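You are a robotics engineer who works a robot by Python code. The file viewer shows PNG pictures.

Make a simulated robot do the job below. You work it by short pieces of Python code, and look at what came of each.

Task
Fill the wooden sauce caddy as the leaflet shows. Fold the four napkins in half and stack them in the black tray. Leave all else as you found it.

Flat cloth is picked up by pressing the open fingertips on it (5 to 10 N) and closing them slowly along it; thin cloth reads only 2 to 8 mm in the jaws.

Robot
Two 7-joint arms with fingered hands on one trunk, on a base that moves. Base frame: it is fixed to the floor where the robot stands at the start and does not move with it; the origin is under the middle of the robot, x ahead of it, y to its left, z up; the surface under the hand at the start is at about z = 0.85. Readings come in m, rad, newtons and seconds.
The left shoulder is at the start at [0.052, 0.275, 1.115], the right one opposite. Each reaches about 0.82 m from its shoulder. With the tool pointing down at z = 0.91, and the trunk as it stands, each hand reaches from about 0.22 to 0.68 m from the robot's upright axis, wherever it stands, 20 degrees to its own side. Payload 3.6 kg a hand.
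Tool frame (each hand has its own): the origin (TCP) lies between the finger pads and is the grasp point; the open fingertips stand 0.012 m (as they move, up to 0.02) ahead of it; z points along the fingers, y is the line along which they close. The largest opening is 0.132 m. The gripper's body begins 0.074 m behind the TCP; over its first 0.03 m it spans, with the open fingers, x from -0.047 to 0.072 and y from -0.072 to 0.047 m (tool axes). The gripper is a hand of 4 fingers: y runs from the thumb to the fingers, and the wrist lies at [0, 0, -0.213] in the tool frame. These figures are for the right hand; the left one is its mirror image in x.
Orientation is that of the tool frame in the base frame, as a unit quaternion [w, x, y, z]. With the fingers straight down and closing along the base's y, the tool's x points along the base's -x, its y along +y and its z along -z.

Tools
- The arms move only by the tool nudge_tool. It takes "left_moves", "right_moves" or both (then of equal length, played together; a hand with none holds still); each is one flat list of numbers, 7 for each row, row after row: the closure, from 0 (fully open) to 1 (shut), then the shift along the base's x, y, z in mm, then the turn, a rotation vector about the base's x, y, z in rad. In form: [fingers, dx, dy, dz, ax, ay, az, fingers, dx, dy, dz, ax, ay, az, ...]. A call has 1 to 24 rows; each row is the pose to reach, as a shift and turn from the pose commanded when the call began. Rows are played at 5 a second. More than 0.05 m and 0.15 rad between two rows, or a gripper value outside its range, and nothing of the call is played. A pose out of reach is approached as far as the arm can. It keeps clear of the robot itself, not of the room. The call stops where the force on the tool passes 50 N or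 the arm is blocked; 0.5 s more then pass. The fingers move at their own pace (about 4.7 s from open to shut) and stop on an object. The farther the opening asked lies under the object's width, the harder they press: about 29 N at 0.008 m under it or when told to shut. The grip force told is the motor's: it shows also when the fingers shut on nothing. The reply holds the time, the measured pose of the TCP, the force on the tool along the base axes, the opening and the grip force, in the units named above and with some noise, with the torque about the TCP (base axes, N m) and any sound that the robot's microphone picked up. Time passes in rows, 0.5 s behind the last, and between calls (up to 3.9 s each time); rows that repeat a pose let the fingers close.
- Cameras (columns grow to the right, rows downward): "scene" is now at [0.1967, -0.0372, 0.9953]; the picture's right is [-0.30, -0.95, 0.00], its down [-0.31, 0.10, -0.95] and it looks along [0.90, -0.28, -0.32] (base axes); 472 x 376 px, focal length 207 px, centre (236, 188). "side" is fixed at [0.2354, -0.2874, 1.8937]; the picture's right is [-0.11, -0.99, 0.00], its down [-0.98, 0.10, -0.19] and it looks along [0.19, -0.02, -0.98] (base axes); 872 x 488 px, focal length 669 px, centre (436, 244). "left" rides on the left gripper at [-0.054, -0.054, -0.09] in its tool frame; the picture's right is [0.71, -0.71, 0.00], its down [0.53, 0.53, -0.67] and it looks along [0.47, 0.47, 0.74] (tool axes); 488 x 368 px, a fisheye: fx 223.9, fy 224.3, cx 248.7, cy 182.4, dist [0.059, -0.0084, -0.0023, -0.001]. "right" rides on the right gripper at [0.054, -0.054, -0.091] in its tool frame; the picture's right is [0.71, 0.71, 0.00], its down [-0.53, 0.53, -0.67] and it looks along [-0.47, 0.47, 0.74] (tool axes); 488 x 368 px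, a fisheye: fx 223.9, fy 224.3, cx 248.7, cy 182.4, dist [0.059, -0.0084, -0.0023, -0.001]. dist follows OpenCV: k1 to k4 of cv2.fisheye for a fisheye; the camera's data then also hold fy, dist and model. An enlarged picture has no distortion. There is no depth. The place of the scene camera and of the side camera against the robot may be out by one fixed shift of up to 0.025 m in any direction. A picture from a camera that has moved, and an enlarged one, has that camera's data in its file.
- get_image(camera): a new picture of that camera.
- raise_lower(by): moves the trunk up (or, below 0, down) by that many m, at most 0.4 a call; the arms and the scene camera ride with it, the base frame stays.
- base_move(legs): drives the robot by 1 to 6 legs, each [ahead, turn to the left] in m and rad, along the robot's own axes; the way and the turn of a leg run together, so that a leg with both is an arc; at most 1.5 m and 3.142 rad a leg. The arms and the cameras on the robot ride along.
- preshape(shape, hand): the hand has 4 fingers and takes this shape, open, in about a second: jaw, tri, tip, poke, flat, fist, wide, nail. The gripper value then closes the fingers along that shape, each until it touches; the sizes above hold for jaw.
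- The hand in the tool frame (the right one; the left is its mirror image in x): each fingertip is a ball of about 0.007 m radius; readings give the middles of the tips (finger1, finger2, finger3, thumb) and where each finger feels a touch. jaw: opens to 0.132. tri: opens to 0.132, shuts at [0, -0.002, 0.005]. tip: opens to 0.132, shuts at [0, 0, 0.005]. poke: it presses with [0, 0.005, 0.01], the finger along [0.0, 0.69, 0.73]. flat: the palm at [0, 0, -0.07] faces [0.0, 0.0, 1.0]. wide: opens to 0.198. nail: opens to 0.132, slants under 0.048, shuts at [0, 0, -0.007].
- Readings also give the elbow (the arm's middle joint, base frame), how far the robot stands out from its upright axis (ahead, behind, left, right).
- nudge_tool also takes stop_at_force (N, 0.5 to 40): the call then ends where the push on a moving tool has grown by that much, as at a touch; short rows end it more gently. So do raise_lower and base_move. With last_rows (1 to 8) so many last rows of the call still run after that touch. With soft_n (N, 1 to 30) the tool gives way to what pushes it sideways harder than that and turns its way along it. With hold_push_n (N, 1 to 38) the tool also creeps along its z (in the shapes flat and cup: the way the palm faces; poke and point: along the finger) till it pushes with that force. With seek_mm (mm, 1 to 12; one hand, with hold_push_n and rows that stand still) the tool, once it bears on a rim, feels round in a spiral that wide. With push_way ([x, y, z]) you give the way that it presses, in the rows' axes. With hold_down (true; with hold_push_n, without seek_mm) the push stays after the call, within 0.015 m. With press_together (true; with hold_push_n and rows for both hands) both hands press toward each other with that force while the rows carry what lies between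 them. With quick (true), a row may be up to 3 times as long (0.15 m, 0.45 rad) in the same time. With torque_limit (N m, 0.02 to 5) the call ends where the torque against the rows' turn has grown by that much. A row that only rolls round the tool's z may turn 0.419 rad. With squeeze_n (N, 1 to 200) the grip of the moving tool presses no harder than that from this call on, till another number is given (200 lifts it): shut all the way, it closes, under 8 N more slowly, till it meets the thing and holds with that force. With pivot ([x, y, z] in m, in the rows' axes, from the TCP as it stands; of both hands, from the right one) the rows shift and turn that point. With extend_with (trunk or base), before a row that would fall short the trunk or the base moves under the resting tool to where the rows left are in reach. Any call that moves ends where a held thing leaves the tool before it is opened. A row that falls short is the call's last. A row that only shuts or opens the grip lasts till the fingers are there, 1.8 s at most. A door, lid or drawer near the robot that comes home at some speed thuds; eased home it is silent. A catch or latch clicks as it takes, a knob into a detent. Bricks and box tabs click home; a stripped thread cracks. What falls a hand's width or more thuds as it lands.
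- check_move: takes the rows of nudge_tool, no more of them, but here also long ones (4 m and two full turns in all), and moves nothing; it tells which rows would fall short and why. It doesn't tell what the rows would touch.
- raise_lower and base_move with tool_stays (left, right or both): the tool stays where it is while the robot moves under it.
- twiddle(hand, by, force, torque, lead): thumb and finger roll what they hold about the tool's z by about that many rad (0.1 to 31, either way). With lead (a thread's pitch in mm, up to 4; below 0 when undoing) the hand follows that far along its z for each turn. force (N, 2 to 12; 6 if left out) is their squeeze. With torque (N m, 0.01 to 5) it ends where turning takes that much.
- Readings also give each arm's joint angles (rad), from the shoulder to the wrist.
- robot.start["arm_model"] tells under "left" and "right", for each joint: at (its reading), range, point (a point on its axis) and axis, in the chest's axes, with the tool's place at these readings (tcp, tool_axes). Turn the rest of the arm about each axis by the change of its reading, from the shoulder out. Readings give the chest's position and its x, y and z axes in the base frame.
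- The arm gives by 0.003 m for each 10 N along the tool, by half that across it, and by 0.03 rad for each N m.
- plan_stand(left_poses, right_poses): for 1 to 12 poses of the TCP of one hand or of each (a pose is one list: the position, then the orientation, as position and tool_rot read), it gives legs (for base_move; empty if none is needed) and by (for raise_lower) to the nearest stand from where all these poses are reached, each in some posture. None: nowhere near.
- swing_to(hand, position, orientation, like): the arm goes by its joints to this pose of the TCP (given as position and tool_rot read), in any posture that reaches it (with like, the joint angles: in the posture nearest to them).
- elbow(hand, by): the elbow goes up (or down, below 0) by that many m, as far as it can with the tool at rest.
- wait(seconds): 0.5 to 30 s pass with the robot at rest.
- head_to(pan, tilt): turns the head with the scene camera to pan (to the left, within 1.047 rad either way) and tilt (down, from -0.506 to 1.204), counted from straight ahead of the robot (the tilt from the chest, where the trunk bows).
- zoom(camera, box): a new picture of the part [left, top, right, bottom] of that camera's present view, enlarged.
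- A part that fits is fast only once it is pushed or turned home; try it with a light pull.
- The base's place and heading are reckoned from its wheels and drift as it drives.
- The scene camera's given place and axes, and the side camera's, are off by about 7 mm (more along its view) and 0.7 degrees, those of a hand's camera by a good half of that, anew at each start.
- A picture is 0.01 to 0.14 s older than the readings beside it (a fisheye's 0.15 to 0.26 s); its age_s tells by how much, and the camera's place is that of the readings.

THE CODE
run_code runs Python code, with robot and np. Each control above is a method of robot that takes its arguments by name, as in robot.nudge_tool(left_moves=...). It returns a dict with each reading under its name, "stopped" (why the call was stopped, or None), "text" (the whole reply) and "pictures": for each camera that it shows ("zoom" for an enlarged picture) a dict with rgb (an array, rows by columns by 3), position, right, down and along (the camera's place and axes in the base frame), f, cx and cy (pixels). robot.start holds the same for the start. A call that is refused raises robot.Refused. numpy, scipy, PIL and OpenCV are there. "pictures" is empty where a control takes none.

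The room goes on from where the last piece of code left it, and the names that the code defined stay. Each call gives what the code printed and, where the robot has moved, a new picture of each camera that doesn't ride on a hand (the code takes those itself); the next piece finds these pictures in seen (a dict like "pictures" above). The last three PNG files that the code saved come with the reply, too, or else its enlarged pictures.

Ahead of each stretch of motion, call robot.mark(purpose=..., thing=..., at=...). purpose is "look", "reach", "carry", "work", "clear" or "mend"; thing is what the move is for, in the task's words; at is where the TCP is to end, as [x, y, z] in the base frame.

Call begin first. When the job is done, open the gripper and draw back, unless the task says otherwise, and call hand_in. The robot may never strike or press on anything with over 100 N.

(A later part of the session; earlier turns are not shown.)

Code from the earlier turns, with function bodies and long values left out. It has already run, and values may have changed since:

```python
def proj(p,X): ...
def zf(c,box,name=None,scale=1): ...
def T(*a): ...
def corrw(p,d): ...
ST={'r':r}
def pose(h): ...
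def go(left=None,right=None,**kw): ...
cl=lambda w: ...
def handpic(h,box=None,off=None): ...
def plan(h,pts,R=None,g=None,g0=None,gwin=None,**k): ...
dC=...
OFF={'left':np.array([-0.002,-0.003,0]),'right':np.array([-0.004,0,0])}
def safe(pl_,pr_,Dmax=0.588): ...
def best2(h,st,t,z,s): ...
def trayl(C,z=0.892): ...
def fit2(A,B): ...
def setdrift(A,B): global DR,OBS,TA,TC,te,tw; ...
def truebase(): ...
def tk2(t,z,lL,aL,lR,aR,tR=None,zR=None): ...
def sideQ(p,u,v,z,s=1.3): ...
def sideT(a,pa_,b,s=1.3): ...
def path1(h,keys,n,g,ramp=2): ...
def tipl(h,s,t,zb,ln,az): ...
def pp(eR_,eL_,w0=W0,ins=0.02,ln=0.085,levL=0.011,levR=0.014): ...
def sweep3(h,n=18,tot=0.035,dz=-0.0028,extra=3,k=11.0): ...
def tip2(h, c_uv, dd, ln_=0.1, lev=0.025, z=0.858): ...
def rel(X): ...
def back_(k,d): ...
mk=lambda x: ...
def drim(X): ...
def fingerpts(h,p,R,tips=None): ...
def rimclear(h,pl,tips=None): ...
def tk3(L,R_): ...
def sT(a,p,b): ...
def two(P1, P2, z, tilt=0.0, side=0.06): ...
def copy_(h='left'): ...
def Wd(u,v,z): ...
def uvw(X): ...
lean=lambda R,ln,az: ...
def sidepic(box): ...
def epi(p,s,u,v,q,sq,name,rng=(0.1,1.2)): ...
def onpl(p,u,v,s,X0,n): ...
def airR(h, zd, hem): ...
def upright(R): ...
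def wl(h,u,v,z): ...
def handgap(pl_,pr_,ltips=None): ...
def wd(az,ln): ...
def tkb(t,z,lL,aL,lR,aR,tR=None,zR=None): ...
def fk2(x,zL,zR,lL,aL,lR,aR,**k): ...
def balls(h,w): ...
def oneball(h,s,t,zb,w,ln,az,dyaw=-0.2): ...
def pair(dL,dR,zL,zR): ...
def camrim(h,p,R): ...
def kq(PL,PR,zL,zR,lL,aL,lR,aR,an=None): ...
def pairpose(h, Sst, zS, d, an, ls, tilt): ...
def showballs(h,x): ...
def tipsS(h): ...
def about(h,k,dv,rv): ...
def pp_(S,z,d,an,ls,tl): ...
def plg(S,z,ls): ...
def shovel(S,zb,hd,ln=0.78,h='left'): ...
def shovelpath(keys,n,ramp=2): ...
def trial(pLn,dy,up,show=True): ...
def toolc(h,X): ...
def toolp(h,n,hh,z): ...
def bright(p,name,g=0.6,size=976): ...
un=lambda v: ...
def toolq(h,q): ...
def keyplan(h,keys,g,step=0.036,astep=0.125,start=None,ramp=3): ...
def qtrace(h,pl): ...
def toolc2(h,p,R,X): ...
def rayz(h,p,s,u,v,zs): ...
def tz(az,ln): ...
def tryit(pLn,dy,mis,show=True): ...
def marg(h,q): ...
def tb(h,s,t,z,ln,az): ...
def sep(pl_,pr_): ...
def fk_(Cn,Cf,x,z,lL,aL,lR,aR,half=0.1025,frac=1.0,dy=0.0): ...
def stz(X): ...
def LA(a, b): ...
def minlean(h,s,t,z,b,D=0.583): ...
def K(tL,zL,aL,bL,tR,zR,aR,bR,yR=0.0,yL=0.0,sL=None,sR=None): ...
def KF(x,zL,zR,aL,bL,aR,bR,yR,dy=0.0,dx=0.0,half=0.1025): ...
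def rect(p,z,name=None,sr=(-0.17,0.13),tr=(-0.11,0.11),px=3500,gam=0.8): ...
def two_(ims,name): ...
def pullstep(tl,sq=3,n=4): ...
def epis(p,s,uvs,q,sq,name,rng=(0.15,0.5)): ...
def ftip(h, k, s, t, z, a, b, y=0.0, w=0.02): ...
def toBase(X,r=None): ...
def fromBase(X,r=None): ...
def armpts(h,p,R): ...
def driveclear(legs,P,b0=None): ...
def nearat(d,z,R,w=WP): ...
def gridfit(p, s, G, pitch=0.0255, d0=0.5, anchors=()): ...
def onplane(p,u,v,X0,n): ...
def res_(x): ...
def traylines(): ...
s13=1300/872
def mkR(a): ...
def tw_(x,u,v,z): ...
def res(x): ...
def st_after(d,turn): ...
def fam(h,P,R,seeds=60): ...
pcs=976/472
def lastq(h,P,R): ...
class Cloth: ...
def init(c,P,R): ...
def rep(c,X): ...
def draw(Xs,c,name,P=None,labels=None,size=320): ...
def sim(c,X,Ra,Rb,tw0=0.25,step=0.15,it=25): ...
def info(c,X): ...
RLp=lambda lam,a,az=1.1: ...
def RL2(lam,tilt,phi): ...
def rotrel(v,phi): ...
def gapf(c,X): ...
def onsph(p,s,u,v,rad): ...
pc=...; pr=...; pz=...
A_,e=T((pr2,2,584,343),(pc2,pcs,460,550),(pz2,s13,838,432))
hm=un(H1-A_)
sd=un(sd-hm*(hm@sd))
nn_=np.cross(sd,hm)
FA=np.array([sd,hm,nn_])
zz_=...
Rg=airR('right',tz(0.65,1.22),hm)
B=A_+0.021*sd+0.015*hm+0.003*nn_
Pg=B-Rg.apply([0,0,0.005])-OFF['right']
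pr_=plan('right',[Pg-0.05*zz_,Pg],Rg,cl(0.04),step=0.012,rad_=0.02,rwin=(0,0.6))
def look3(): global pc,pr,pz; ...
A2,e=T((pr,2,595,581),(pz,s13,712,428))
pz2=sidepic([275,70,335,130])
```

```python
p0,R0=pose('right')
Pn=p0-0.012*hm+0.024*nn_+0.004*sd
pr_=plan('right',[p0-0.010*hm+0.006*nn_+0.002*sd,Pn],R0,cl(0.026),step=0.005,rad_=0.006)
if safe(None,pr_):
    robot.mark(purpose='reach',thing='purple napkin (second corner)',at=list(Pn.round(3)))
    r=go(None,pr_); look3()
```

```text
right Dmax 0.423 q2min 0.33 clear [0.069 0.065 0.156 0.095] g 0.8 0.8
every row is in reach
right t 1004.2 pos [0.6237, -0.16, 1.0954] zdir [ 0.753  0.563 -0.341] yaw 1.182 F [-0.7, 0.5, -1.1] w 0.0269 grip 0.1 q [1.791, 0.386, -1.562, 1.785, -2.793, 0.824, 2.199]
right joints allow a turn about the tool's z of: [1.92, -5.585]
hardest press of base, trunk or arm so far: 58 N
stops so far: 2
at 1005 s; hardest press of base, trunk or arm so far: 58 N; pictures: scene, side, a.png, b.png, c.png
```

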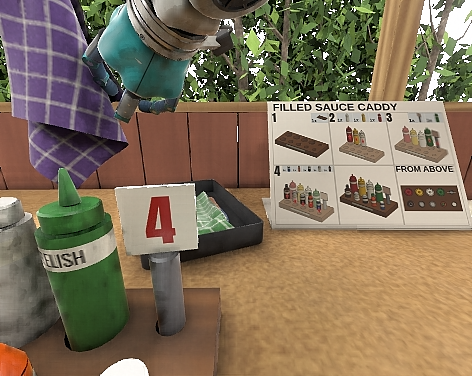

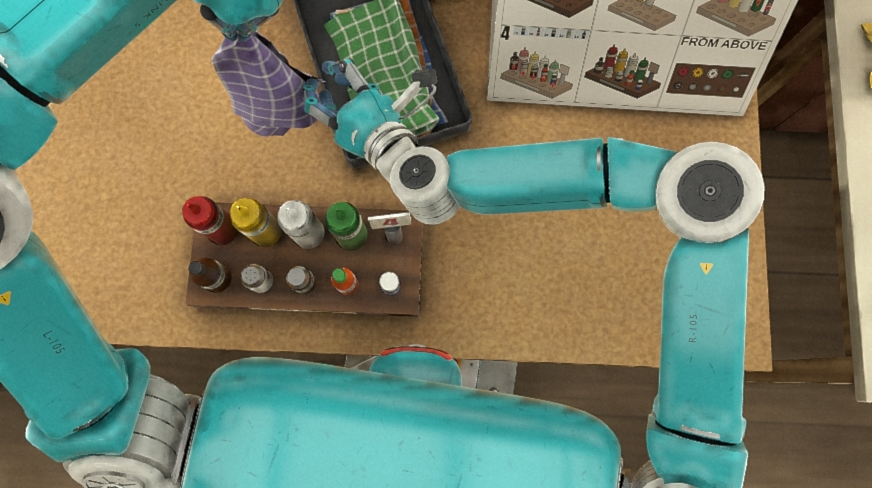

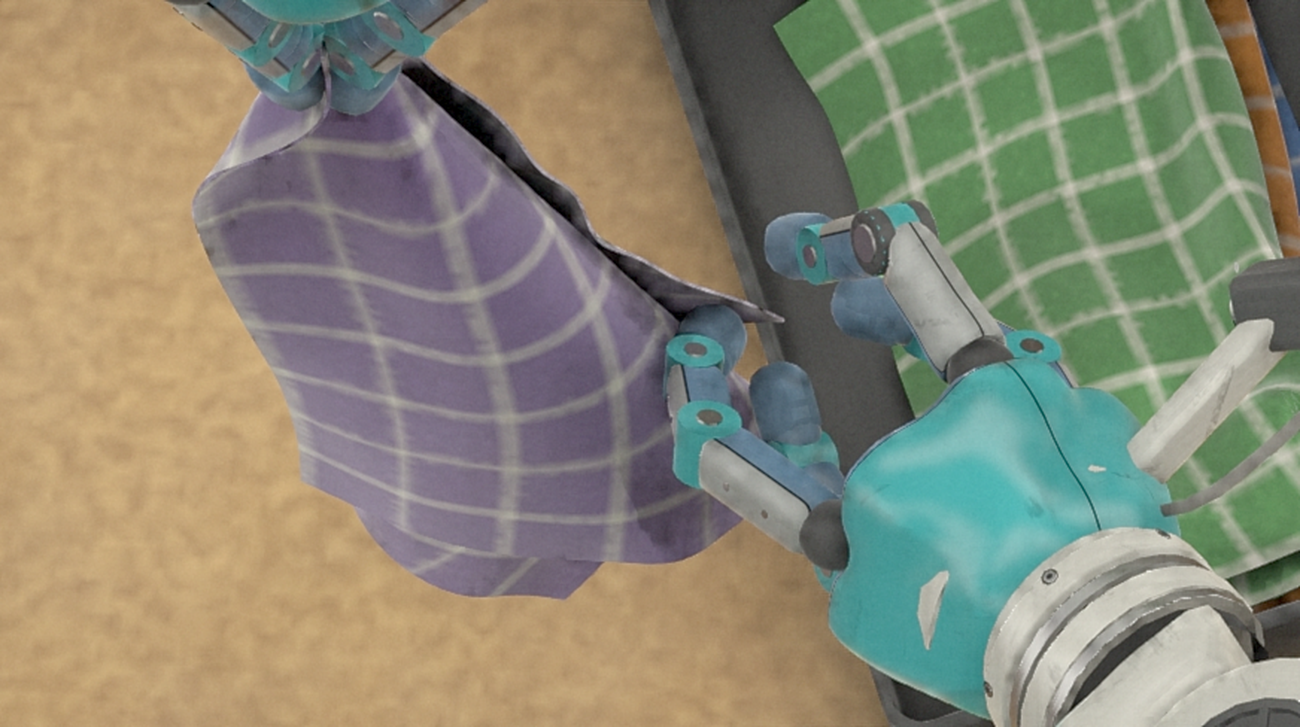

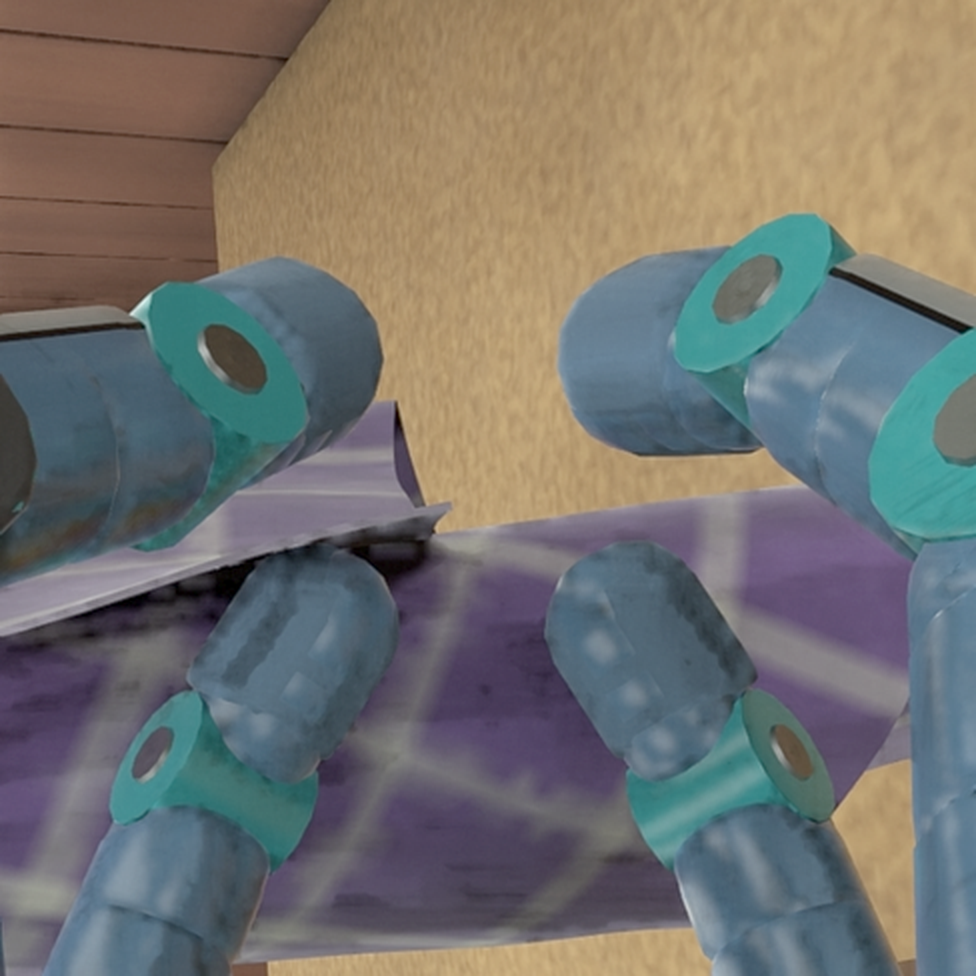

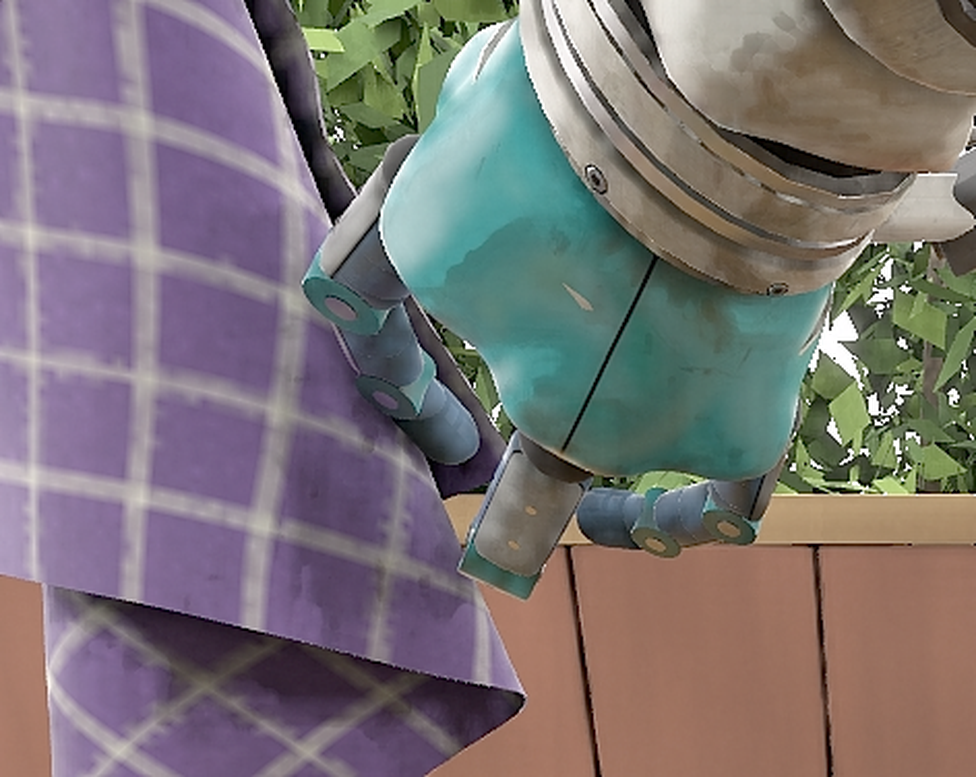

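```python
A3,e=T((pr,2,450,503),(pz,s13,783,320)); print(A3,e,'tool (n,h,z)',toolc('right',A3),'from first',(FA@(A3-A_)).round(3))
pz2=sidepic([290,55,345,110]); pc2=corrw(zf('scene',[90,50,150,110]),dC); Hs=[(450,503),(428,540),(250,560),(0,637),(420,492),(222,497)]
epis(pr,2,Hs,pz2,s13,'a.png',rng=(0.09,0.2)); epis(pr,2,Hs,pc2,pcs,'b.png',rng=(0.09,0.2)); pr2=handpic('right',[195,140,265,200]); bright(pr2,'c.png',0.55)
```

```text
[ 0.6238 -0.1592  1.0966] [1.3 1.3] tool (n,h,z) [ 0.002 -0.002  0.003] from first [0.023 0.004 0.029]
at 1005 s; hardest press of base, trunk or arm so far: 58 N; pictures: a.png, b.png, c.png
```

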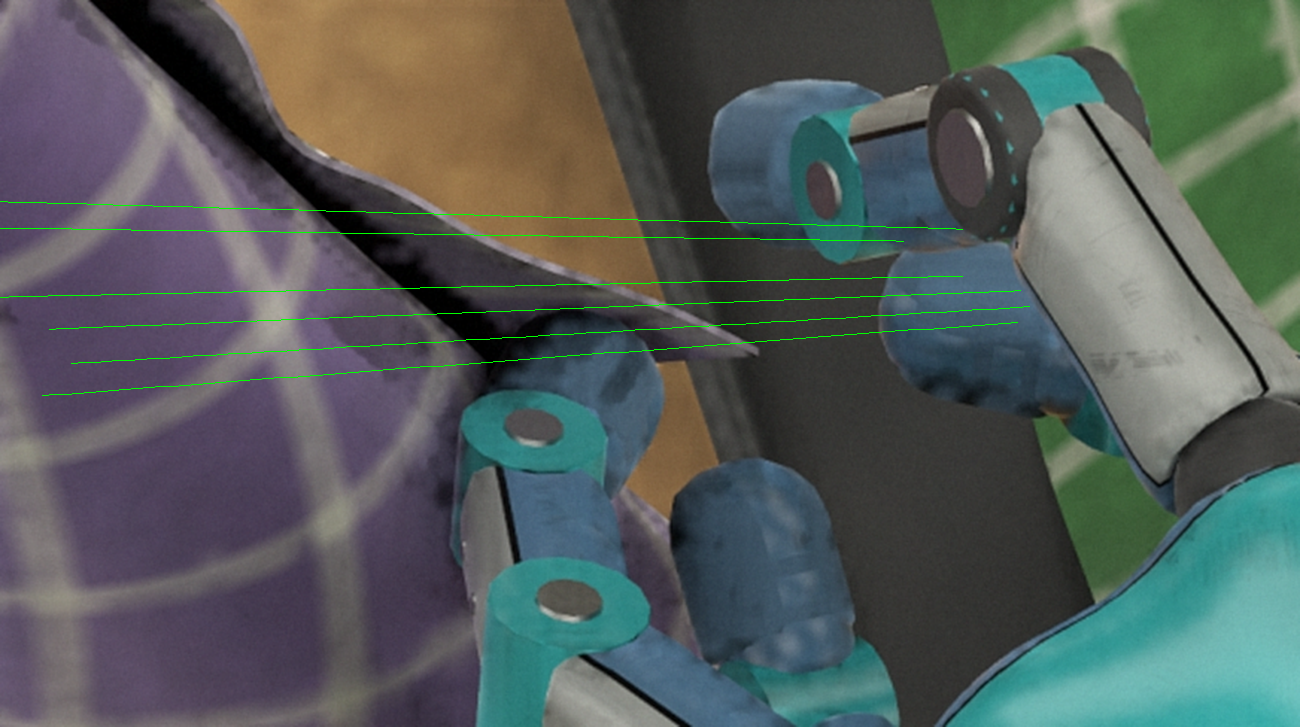

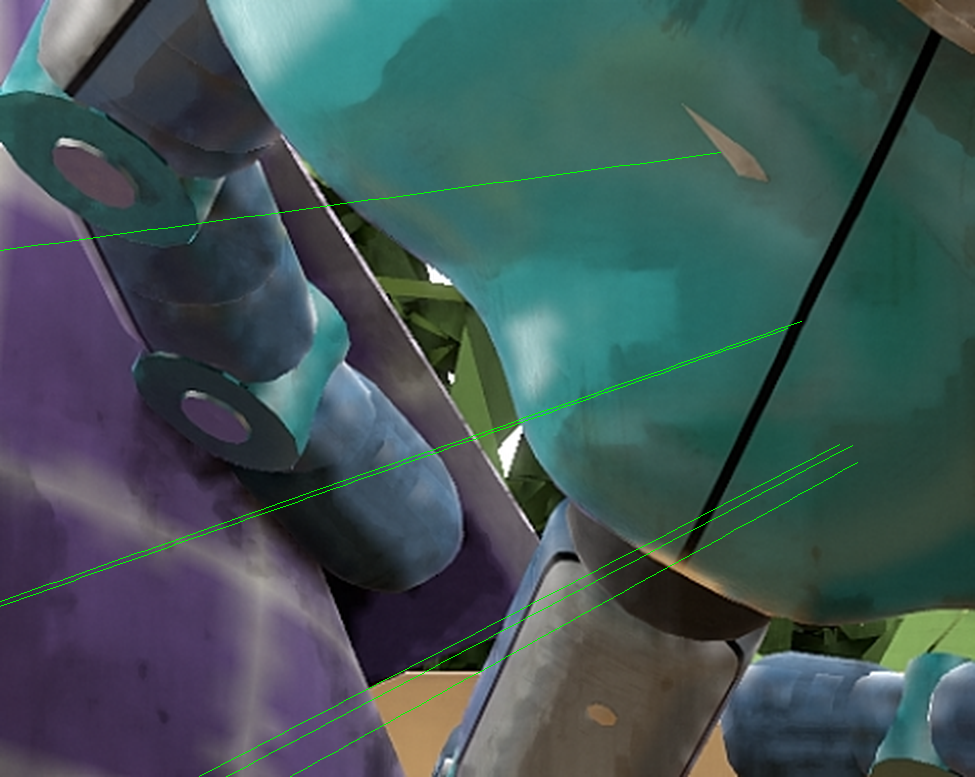

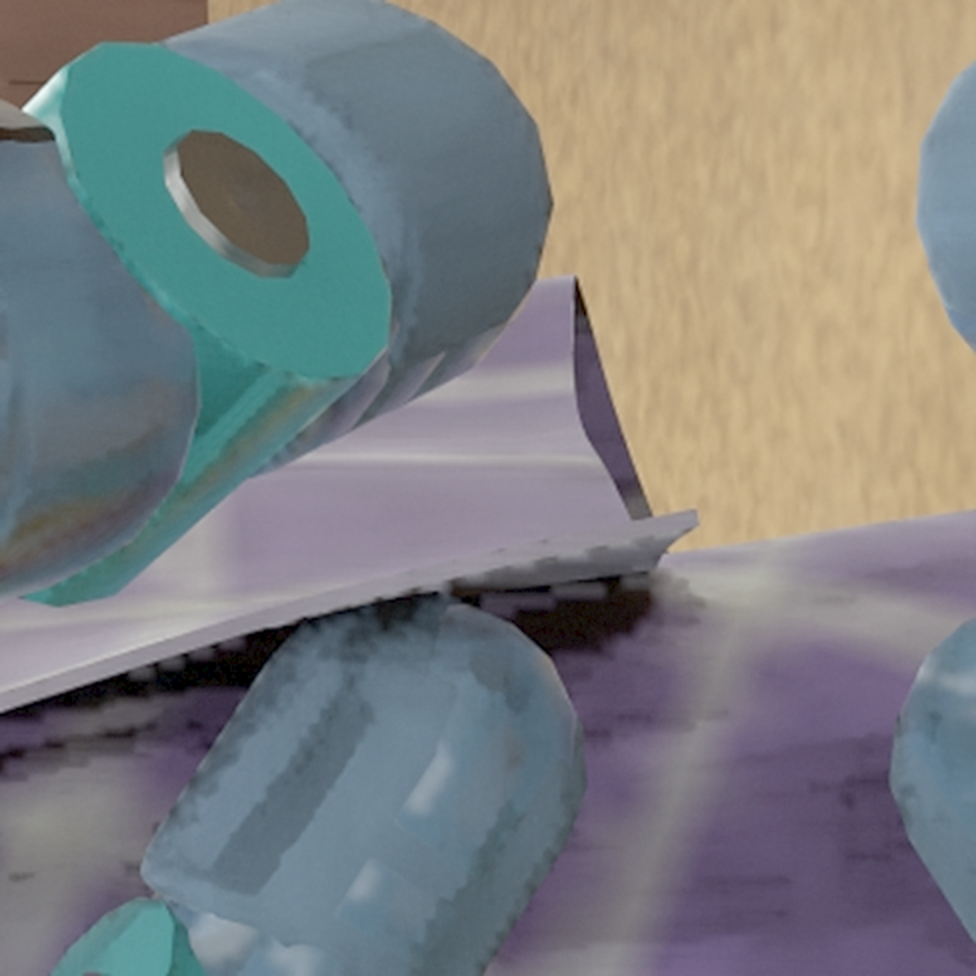

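```python
p0,R0=pose('right')
Pn=p0+0.018*hm-0.008*nn_+0.017*sd
pr_=plan('right',[p0+0.004*hm-0.005*nn_+0.010*sd,Pn],R0,cl(0.026),step=0.006,rad_=0.006)
if safe(None,pr_):
    robot.mark(purpose='reach',thing='purple napkin (second corner)',at=list(Pn.round(3)))
    r=go(None,pr_); look3()
```

```text
right Dmax 0.445 q2min 0.32 clear [0.08  0.078 0.166 0.094] g 0.8 0.8
every row is in reach
right t 1007.4 pos [0.6358, -0.1375, 1.1009] zdir [ 0.754  0.562 -0.341] yaw 1.181 F [-0.8, 0.2, -1.1] w 0.0269 grip 0.0 q [1.826, 0.318, -1.562, 1.677, -2.749, 0.787, 2.183]
right joints allow a turn about the tool's z of: [1.92, -5.76]
hardest press of base, trunk or arm so far: 58 N
stops so far: 2
at 1008 s; hardest press of base, trunk or arm so far: 58 N; pictures: scene, side, a.png, b.png, c.png
```

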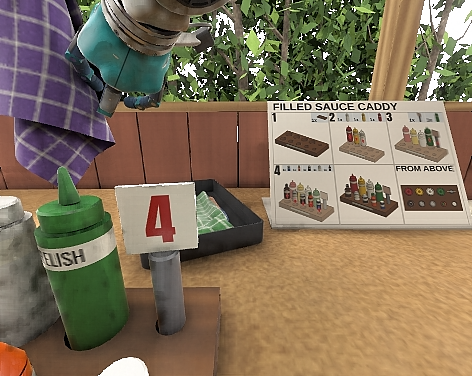

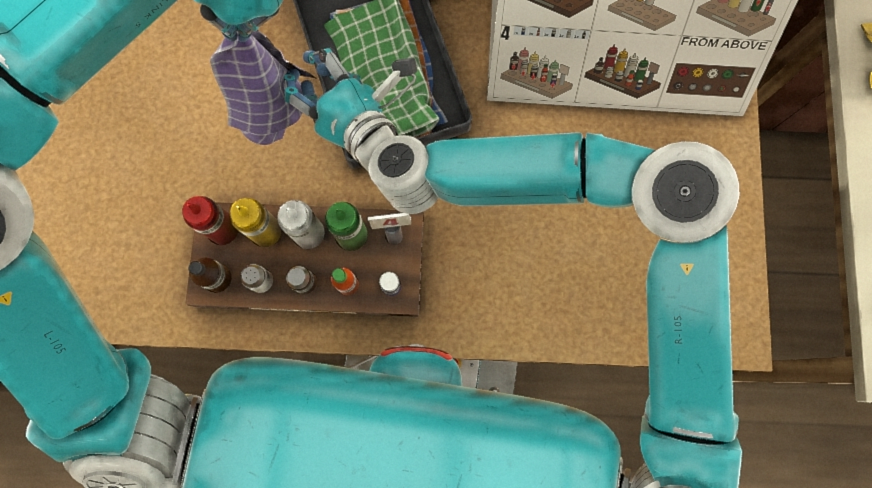

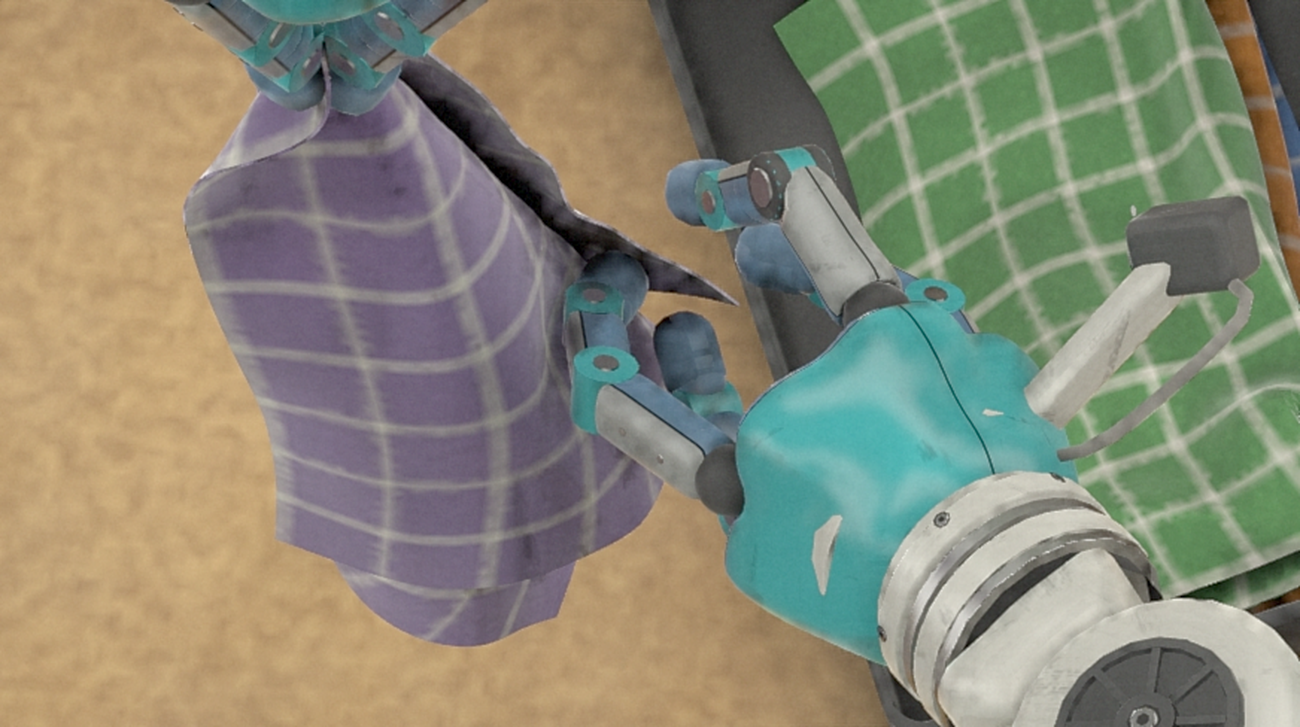

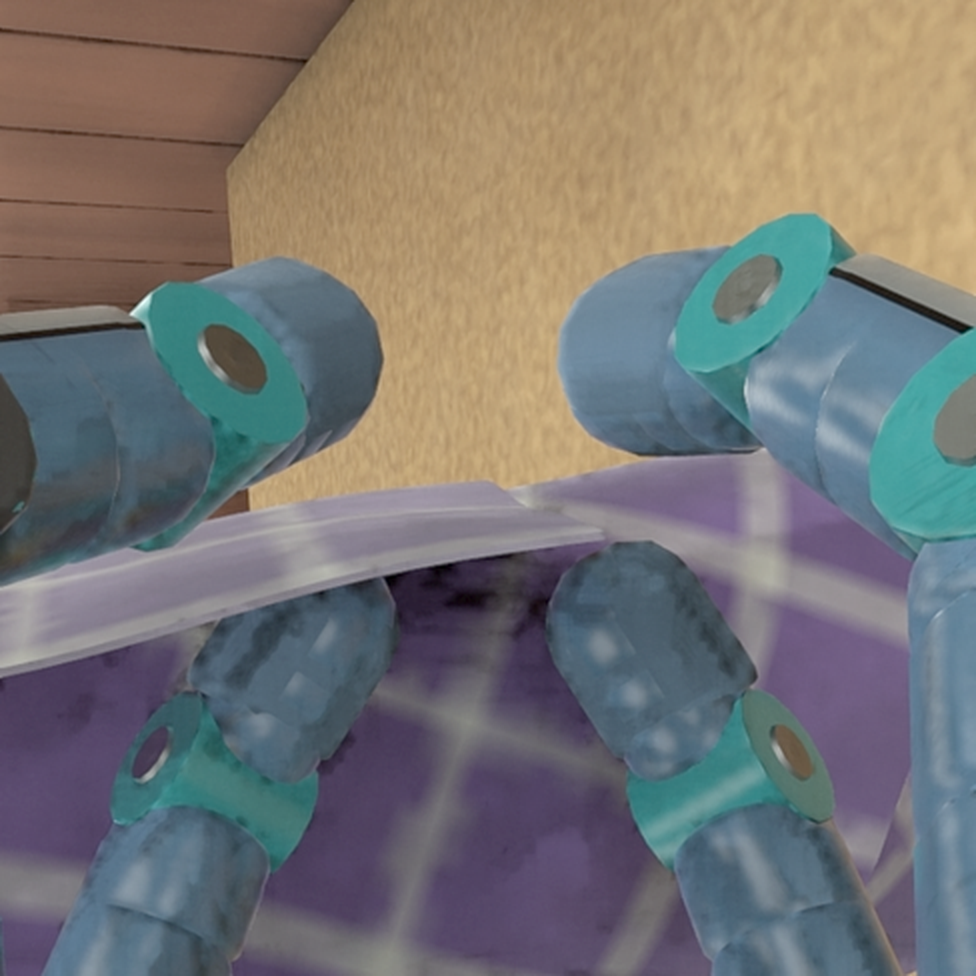

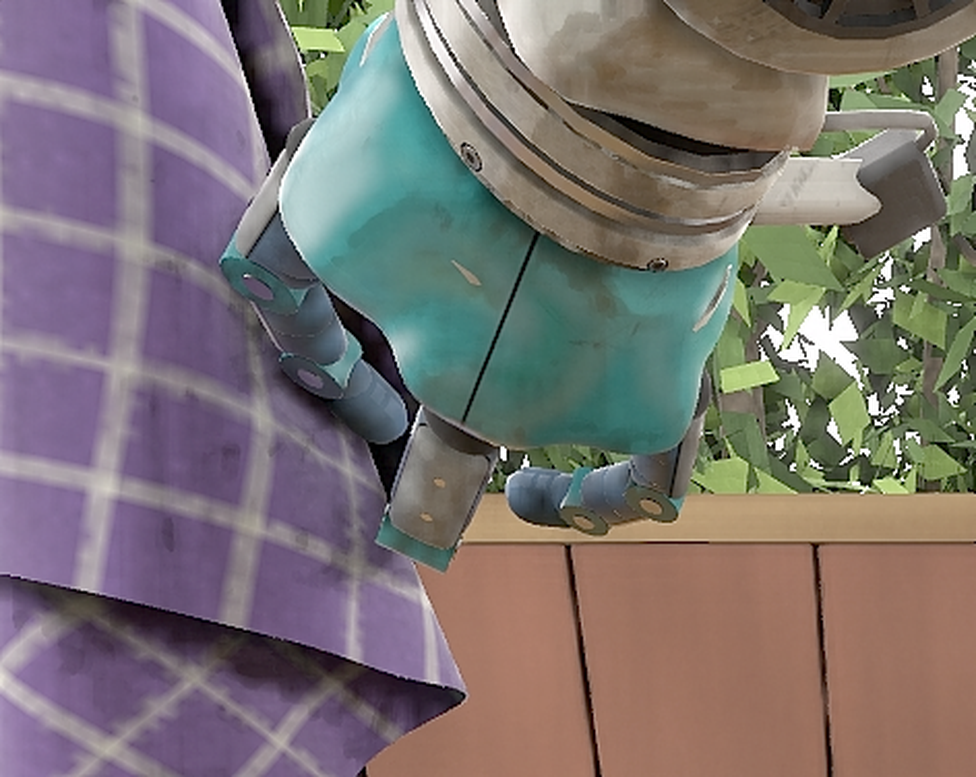

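```python
A3,e=T((pr,2,603,540),(pz,s13,738,304)); print(A3,e,'tool (n,h,z)',toolc('right',A3),'from first',(FA@(A3-A_)).round(3))
pz2=sidepic([275,50,335,105]); Hs=[(603,540),(335,587),(20,672),(545,505)]
epis(pr,2,Hs,pz2,s13,'a.png',rng=(0.09,0.2)); pr2=handpic('right',[205,140,285,200]); bright(pr2,'c.png',0.7)
```

```text
[ 0.6302 -0.1478  1.0943] [2. 2.] tool (n,h,z) [ 0.005  0.01  -0.005] from first [0.034 0.009 0.023]
at 1009 s; hardest press of base, trunk or arm so far: 58 N; pictures: a.png, c.png
```

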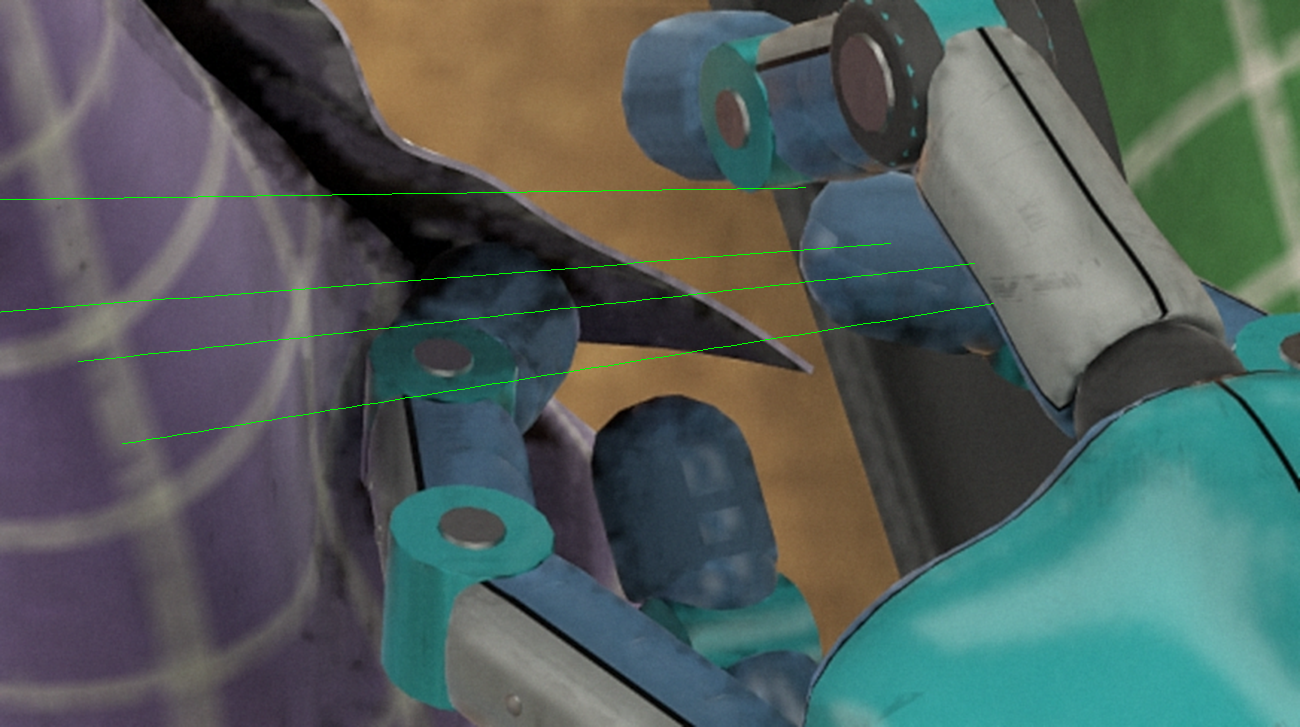

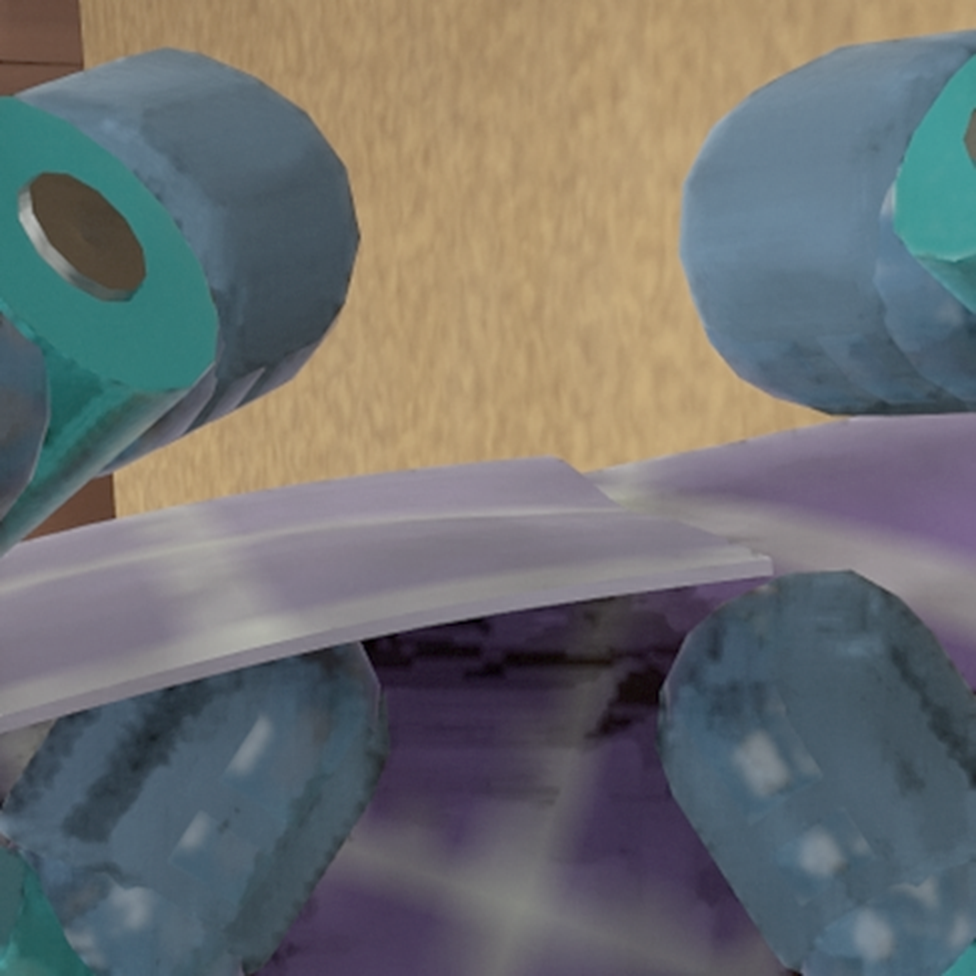

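```python
p0,R0=pose('right')
Pn=p0+0.008*hm-0.002*nn_+0.016*sd
pr_=plan('right',[p0+0.001*hm-0.001*nn_+0.009*sd,Pn],R0,cl(0.02),step=0.006,rad_=0.005)
if safe(None,pr_):
    robot.mark(purpose='reach',thing='purple napkin (second corner)',at=list(Pn.round(3)))
    r=go(None,pr_); look3()
```

```text
right Dmax 0.463 q2min 0.27 clear [0.085 0.087 0.177 0.098] g 0.85 0.85
every row is in reach
right t 1010.4 pos [0.6487, -0.1252, 1.0998] zdir [ 0.752  0.563 -0.343] yaw 1.184 F [-0.8, 0.1, -1.1] w 0.0195 grip 0.1 q [1.826, 0.271, -1.559, 1.588, -2.728, 0.749, 2.155]
right joints allow a turn about the tool's z of: [1.92, -1.047]
hardest press of base, trunk or arm so far: 58 N
stops so far: 2
at 1011 s; hardest press of base, trunk or arm so far: 58 N; pictures: scene, side, a.png, b.png, c.png
```

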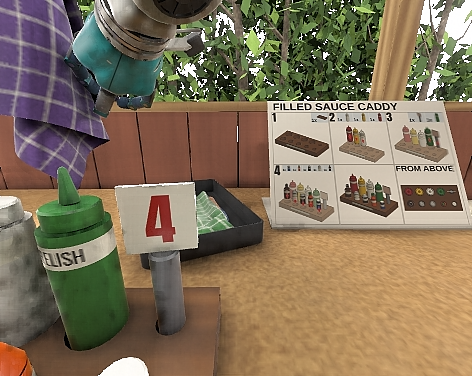

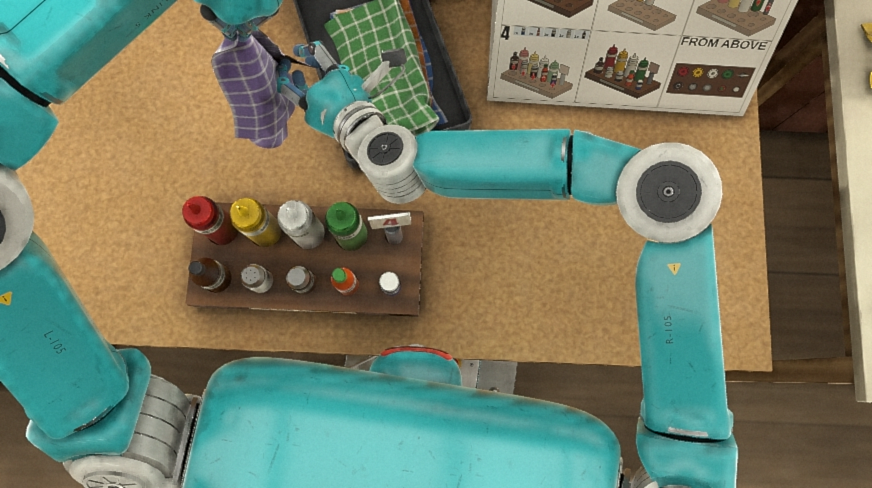

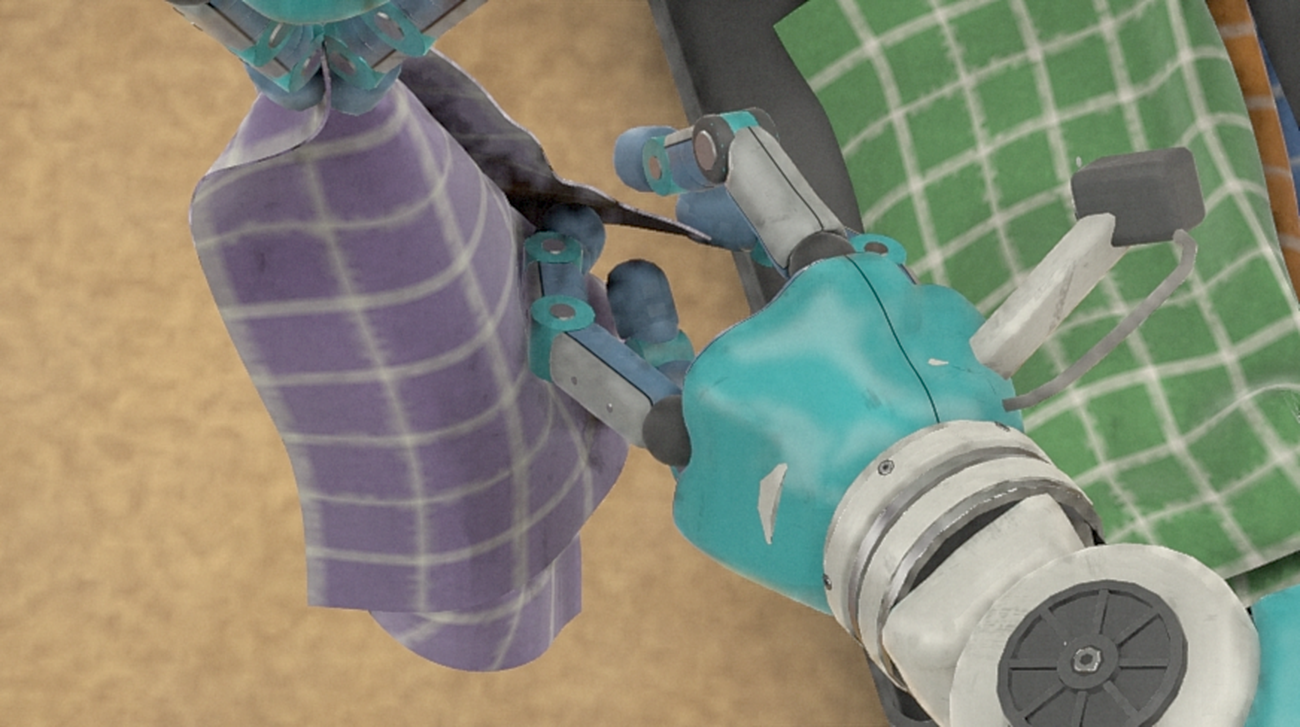

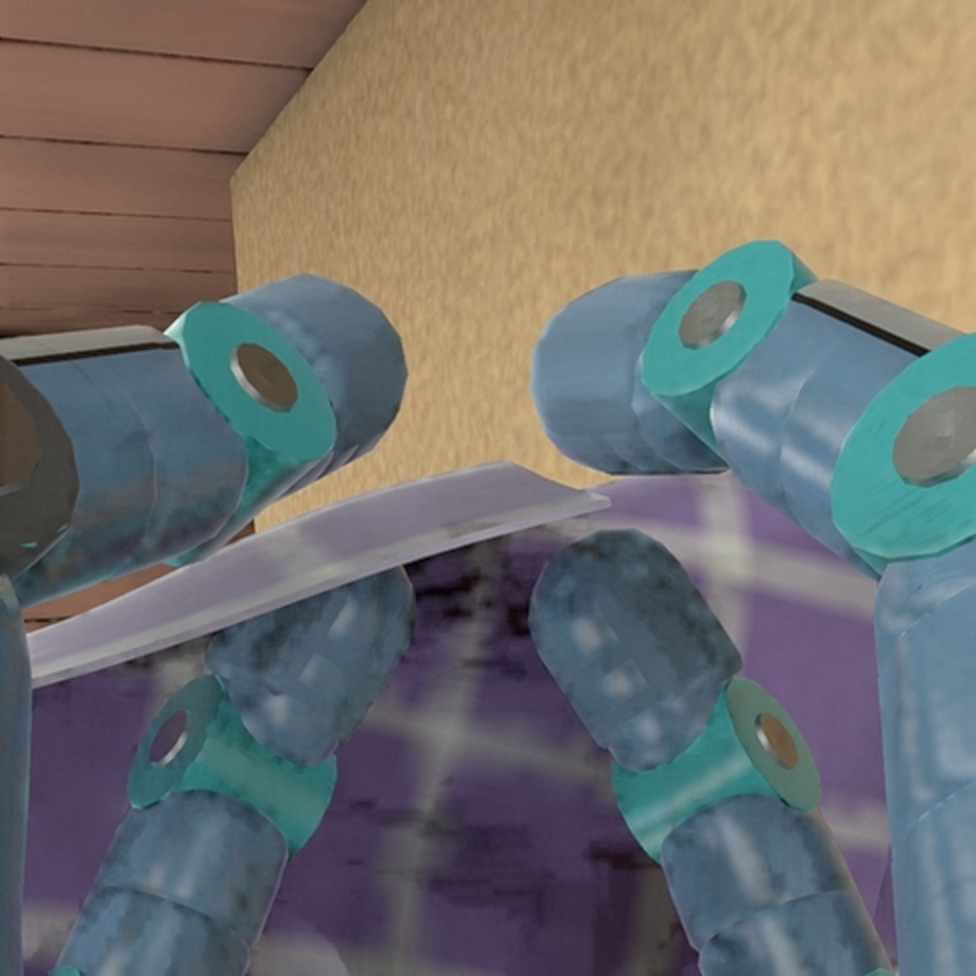

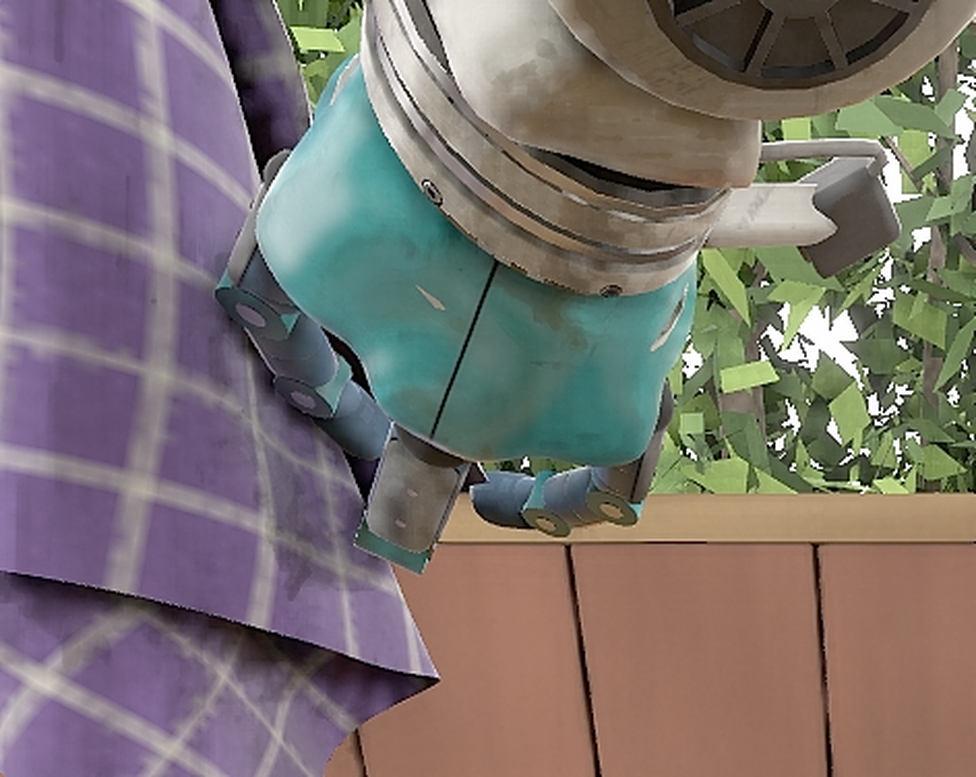

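```python
A3,e=T((pr,2,610,502),(pz,s13,712,242),(pc,pcs,486,477)); print(A3,e,'tool (n,h,z)',toolc('right',A3),'from first',(FA@(A3-A_)).round(3))
pz2=sidepic([270,40,330,95]); Hs=[(610,502),(345,583),(40,685),(545,480)]
epis(pr,2,Hs,pz2,s13,'a.png',rng=(0.09,0.2)); pr2=handpic('right',[205,135,285,195]); bright(pr2,'c.png',0.7)
```

```text
[ 0.645  -0.1399  1.0952] [1.7 2.4 2.4] tool (n,h,z) [ 0.01   0.01  -0.007] from first [0.049 0.017 0.027]
at 1012 s; hardest press of base, trunk or arm so far: 58 N; pictures: a.png, c.png
```

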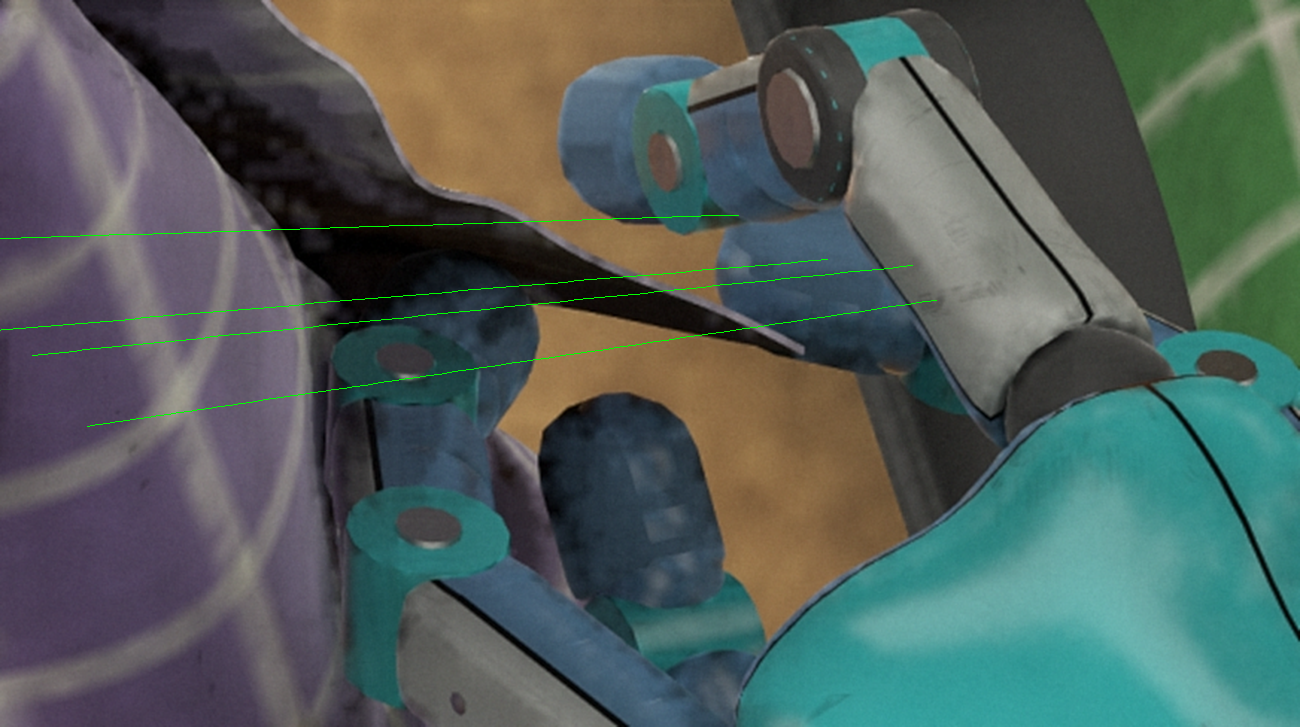

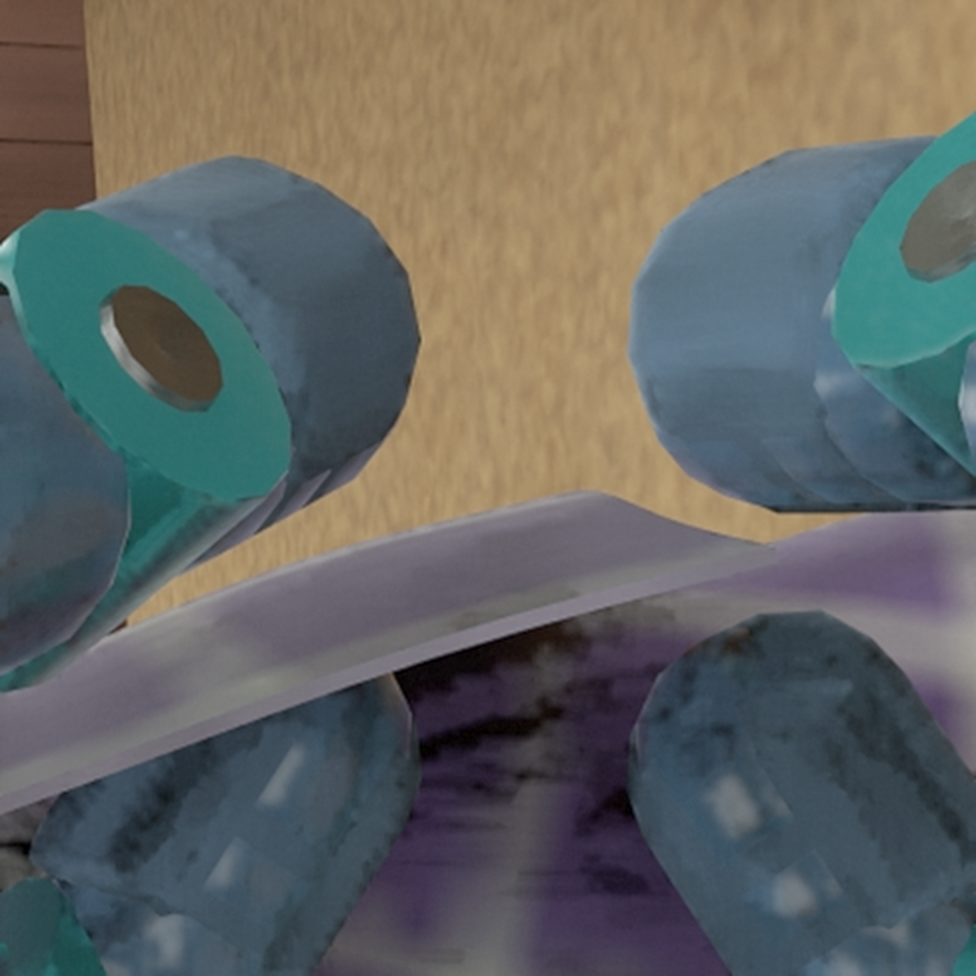

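```python
p0,R0=pose('right')
Pn=p0+0.006*hm+0.001*nn_+0.001*sd
pr_=[(1.0,p0+(Pn-p0)*min(1,(i+1)/2),R0) for i in range(7)]
robot.mark(purpose='work',thing='purple napkin (second corner)',at=list(Pn.round(3)))
r=go(None,pr_,squeeze_n=25); print(r['right_fingertips']); look3()
```

```text
right t 1013.8 pos [0.6513, -0.1226, 1.1051] zdir [ 0.752  0.563 -0.343] yaw 1.184 F [-0.9, 0.3, 0.0] w 0.0 grip 24.9 q [1.838, 0.267, -1.555, 1.571, -2.709, 0.74, 2.143]
right joints allow a turn about the tool's z of: [1.92, -1.047]
hardest press of base, trunk or arm so far: 58 N
stops so far: 2
[[0.0039, 0.0003, 0.0085], [0.0004, 0.0064, 0.0078], [-0.008, -0.0001, 0.0108], [0.0002, -0.0049, 0.0058]]
at 1015 s; hardest press of base, trunk or arm so far: 58 N; pictures: scene, side, a.png, b.png, c.png
```

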